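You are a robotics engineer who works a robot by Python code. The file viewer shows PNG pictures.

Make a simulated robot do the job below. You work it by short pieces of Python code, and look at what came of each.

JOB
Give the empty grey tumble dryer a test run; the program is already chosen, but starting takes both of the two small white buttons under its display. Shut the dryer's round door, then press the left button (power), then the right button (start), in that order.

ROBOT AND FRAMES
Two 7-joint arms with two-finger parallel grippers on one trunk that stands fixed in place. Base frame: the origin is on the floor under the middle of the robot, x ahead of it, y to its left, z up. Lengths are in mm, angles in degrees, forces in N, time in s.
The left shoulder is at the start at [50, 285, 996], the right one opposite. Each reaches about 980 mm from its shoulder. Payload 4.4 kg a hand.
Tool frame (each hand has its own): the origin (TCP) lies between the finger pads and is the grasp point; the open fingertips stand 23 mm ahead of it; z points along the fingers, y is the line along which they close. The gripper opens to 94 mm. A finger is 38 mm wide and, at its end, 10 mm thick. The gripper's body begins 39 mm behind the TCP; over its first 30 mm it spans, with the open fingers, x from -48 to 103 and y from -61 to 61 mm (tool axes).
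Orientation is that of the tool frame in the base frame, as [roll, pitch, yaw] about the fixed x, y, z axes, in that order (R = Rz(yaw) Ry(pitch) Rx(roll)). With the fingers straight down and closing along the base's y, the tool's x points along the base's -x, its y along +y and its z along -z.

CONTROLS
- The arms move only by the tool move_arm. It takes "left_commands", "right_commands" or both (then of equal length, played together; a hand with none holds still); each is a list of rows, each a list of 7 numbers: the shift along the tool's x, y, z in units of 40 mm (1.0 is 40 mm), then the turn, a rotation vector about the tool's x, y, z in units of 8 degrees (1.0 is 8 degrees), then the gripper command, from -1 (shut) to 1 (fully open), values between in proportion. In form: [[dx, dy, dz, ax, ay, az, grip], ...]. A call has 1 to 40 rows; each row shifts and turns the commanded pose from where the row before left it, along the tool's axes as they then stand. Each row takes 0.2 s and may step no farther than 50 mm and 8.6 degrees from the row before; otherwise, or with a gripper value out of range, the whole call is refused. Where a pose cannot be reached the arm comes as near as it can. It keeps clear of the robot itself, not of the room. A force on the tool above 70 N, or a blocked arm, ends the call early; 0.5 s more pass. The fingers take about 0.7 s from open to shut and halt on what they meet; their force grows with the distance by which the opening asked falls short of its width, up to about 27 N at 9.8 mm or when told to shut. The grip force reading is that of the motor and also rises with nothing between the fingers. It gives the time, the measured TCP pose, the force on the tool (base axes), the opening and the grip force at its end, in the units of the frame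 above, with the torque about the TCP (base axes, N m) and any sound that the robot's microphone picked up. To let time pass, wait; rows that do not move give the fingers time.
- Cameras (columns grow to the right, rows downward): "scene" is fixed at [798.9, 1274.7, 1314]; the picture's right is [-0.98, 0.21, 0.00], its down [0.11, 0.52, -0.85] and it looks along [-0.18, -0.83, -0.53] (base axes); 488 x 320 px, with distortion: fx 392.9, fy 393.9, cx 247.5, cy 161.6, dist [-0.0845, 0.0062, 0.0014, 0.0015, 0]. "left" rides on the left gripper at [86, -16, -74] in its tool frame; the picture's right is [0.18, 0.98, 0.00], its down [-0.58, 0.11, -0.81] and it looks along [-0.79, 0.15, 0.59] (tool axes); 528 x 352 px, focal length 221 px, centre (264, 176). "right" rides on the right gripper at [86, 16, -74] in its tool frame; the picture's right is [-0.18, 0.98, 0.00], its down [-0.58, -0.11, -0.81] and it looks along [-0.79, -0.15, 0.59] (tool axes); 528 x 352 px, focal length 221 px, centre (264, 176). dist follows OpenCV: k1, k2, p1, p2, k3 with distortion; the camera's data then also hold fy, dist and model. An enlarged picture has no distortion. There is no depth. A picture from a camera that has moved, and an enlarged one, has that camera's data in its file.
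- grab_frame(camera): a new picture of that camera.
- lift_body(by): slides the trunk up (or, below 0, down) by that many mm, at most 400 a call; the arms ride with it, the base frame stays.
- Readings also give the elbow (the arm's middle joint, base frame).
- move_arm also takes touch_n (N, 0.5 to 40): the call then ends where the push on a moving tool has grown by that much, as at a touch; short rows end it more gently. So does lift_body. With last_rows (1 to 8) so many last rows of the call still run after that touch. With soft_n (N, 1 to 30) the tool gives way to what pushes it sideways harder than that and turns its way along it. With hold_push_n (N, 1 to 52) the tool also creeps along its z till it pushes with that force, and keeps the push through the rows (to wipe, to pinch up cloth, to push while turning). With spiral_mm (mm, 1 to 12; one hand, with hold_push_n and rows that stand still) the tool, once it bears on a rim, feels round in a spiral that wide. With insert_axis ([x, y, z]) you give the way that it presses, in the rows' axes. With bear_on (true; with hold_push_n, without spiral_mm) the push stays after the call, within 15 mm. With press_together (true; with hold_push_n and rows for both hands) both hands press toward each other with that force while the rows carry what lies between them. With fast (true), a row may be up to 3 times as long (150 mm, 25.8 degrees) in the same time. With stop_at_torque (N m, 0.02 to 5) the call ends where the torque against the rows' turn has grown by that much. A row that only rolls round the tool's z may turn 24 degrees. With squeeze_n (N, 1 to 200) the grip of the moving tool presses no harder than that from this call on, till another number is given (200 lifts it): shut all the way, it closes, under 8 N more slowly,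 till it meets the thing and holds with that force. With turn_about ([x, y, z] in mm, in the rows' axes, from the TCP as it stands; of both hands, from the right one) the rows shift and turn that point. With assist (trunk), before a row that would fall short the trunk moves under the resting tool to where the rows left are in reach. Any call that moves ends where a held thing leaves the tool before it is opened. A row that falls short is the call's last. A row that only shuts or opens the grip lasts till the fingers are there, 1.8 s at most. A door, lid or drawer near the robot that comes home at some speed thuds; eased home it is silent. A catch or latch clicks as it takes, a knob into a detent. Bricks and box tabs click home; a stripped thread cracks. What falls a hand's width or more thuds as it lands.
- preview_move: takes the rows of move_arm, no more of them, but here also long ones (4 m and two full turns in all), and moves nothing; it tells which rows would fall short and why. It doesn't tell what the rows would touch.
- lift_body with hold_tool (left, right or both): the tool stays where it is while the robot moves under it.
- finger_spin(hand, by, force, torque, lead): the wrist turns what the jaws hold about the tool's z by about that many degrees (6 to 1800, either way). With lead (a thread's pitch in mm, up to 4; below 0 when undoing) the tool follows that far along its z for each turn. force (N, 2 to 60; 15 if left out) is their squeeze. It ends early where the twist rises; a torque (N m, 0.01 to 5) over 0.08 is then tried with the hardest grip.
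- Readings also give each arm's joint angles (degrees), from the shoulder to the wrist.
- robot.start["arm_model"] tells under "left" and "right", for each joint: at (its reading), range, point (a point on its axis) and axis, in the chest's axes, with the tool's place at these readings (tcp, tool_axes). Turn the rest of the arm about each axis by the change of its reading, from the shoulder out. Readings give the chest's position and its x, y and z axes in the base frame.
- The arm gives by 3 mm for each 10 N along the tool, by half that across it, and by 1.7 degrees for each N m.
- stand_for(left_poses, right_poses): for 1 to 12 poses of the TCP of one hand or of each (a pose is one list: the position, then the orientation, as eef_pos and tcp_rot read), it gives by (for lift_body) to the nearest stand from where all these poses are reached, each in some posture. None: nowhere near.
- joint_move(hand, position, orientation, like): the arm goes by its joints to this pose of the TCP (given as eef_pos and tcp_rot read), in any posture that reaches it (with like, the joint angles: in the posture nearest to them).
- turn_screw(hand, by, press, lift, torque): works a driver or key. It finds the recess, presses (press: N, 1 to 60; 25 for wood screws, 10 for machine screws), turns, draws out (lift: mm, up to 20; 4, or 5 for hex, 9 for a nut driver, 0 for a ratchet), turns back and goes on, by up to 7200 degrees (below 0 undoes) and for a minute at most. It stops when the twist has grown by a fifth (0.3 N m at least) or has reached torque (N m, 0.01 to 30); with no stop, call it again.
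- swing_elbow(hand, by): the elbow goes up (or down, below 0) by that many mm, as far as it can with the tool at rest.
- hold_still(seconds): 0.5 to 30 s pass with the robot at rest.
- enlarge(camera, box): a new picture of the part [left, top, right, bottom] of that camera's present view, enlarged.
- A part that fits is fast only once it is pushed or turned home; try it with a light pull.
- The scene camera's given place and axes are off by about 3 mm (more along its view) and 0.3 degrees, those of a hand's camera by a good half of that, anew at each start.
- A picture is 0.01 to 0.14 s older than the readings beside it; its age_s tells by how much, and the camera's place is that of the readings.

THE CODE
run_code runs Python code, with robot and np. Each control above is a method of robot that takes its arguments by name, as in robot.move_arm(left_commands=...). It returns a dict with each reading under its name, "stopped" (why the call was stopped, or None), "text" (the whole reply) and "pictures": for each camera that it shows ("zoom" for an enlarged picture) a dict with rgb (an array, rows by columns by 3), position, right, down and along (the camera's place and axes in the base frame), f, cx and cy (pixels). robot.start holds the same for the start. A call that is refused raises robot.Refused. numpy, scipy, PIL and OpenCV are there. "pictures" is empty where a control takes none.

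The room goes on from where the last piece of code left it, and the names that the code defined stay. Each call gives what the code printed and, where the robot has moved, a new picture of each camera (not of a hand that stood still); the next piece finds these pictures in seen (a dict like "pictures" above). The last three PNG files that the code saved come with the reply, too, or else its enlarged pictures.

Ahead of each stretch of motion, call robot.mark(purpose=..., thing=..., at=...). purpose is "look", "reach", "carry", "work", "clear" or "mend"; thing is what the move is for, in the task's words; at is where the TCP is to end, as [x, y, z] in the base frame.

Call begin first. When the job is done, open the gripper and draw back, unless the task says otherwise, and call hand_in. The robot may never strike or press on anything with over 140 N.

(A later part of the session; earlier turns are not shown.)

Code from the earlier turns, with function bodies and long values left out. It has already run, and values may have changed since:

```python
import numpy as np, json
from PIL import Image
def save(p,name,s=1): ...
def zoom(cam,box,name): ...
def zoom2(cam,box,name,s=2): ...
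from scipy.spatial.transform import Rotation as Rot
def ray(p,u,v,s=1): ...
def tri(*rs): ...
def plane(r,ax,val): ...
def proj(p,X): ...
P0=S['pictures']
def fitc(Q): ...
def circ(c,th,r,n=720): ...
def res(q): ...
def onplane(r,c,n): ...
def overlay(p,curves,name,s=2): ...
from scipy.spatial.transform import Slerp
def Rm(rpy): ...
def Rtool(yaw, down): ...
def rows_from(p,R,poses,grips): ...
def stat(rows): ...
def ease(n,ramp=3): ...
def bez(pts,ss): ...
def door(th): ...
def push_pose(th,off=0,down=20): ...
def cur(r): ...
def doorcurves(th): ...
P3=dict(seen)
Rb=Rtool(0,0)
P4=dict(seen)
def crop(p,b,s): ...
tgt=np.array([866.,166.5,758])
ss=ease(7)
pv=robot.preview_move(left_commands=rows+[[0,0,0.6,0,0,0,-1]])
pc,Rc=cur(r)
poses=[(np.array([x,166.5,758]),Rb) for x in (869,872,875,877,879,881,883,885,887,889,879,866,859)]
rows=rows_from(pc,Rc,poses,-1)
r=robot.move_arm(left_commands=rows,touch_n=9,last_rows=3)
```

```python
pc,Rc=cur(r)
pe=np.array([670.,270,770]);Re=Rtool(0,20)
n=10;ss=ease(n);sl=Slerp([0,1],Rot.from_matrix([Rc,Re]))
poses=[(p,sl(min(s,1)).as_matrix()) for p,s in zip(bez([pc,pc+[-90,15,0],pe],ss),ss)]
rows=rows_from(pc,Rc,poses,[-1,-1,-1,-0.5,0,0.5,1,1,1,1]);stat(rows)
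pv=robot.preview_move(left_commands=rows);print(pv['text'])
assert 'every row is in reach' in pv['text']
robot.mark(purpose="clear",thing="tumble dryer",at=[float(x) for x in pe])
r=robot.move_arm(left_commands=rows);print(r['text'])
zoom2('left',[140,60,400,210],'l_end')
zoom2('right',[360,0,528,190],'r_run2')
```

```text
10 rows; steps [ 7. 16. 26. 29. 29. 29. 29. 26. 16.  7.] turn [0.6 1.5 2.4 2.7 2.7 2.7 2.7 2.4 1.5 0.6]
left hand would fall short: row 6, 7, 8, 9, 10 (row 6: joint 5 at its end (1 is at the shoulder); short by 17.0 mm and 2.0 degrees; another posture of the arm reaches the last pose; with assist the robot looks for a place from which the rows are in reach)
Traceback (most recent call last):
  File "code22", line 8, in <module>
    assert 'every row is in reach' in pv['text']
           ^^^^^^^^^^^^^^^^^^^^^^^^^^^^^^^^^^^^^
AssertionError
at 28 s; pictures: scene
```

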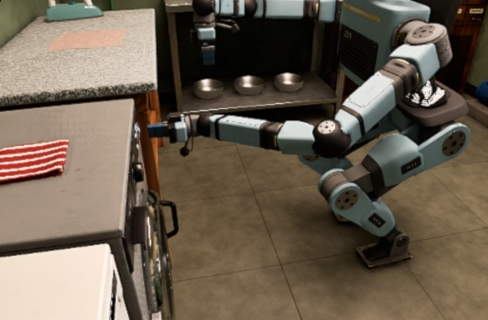

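```python
ok=None
for pe,yaw,dn in [([700.,260,755],-15,0),([700.,240,755],0,0),([720.,230,745],-15,0),([730.,200,755],-10,-5)]:
    pe=np.array(pe);Re=Rtool(yaw,dn)
    n=9;ss=ease(n);sl=Slerp([0,1],Rot.from_matrix([Rc,Re]))
    poses=[(p,sl(min(s,1)).as_matrix()) for p,s in zip(bez([pc,pc+[-80,15,0],pe],ss),ss)]
    rows=rows_from(pc,Rc,poses,[-1,-1,-1,-0.5,0,0.5,1,1,1])
    pv=robot.preview_move(left_commands=rows);print(pe,yaw,dn,pv['text'])
    if 'every row is in reach' in pv['text']: ok=True;break
assert ok
robot.mark(purpose="clear",thing="tumble dryer",at=[float(x) for x in pe])
r=robot.move_arm(left_commands=rows);print(r['text'])
zoom2('left',[140,0,420,190],'l_end')
zoom2('right',[360,0,528,200],'r_run2')
```

```text
[700. 260. 755.] -15 0 every row is in reach
time_s: 32.4
left_eef_pos: [699.0, 258.4, 759.4]
left_tcp_rot: [64.4, 89.6, 49.1]
left_ft_force: [0.3, 0.0, 0.7]
left_ft_torque: [-0.01, 0.0, -0.01]
left_opening: 93.7
left_grip_force: 0.1
left_joint angles: [53.4, 50.3, -75.9, 101.9, 141.2, 36.6, -74.0]
left_elbow: [281.8, 597.4, 834.4]
right_eef_pos: [659.2, -55.4, 916.7]
right_tcp_rot: [180.0, 0.0, 180.0]
right_ft_force: [-1.1, 0.6, 0.2]
right_ft_torque: [0.0, -0.02, 0.04]
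right_opening: 94.0
right_grip_force: 0.1
right_joint angles: [89.8, 17.4, -78.3, 79.4, -92.3, 101.4, -118.3]
right_elbow: [457.1, -395.7, 1004.0]
left joints allow a turn about the tool's z of: [140.0, -290.0]
trunk travel left (down, up): [-78.0, 486.0]
chest position: [1.0, 0.7, 998.7]
chest axes: [[1.0, -0.0001, 0.0001], [0.0001, 1.0, -0.0002], [-0.0001, 0.0002, 1.0]]
l_end (352, 528, 3) 409.0 234.4 326.1
r_run2 (352, 528, 3) 388.6 63.4 309.8
at 33 s; pictures: scene, left, l_end.png, r_run2.png
```

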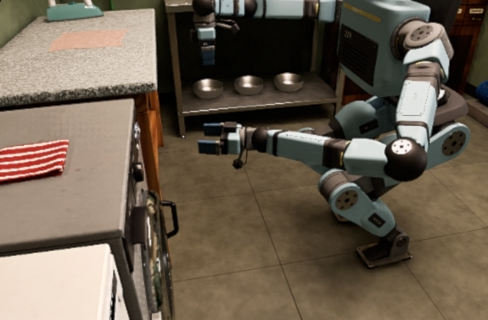

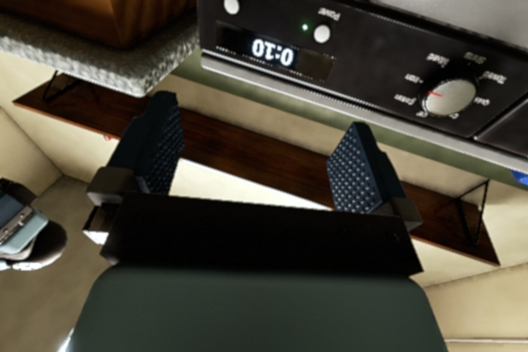

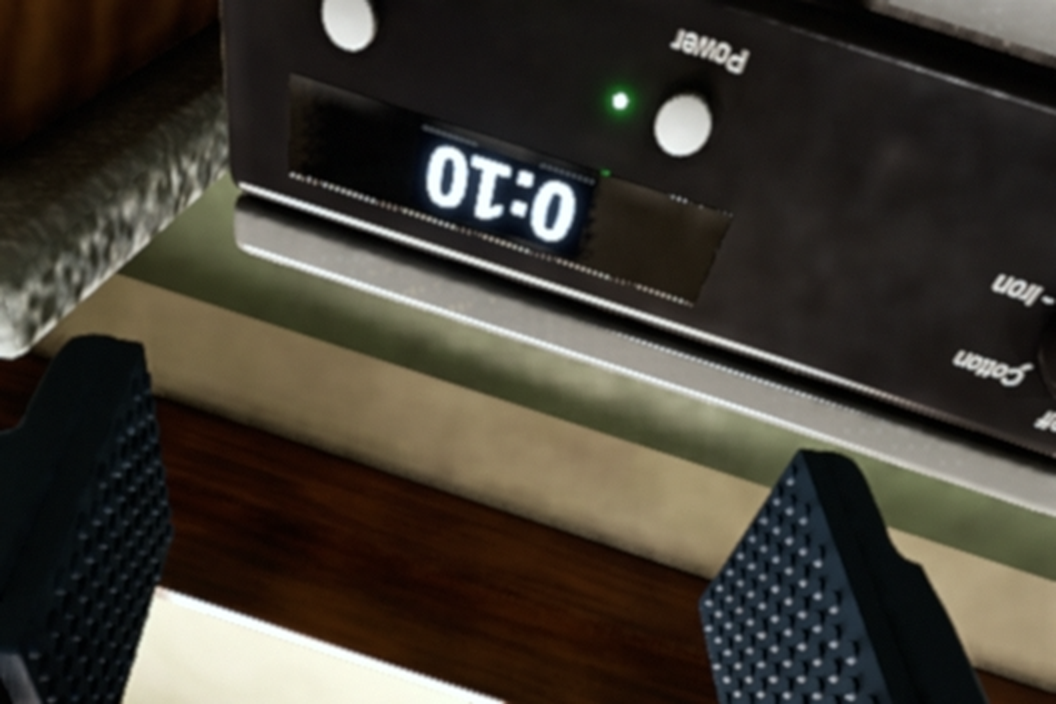

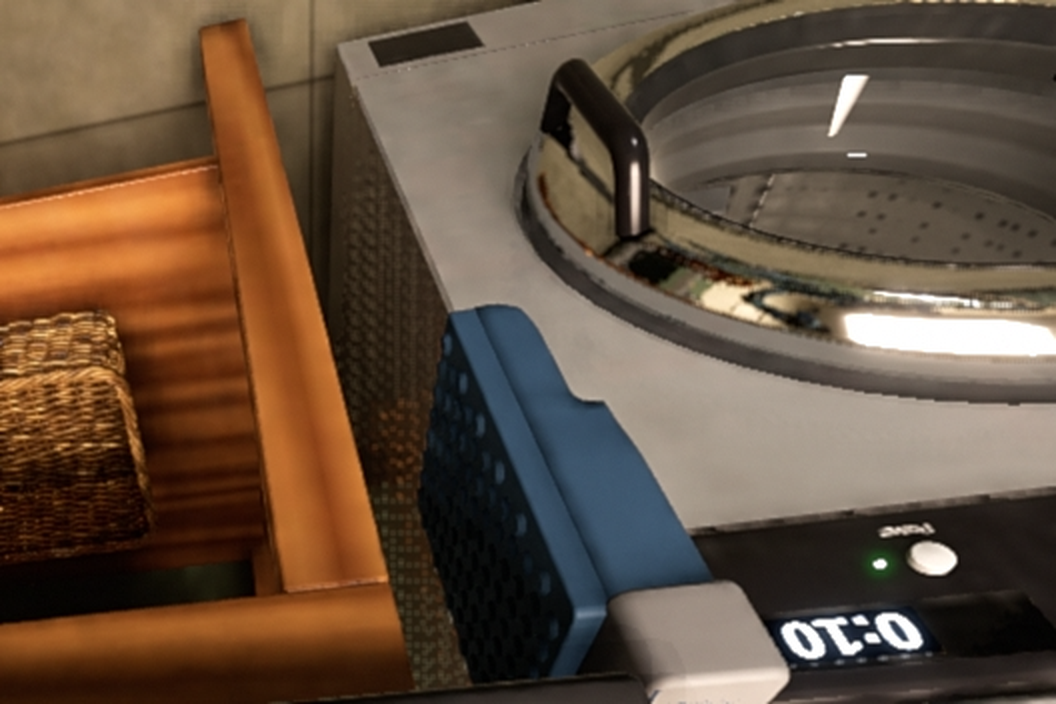

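Request:
hand_in()

```text
Handed in.
```

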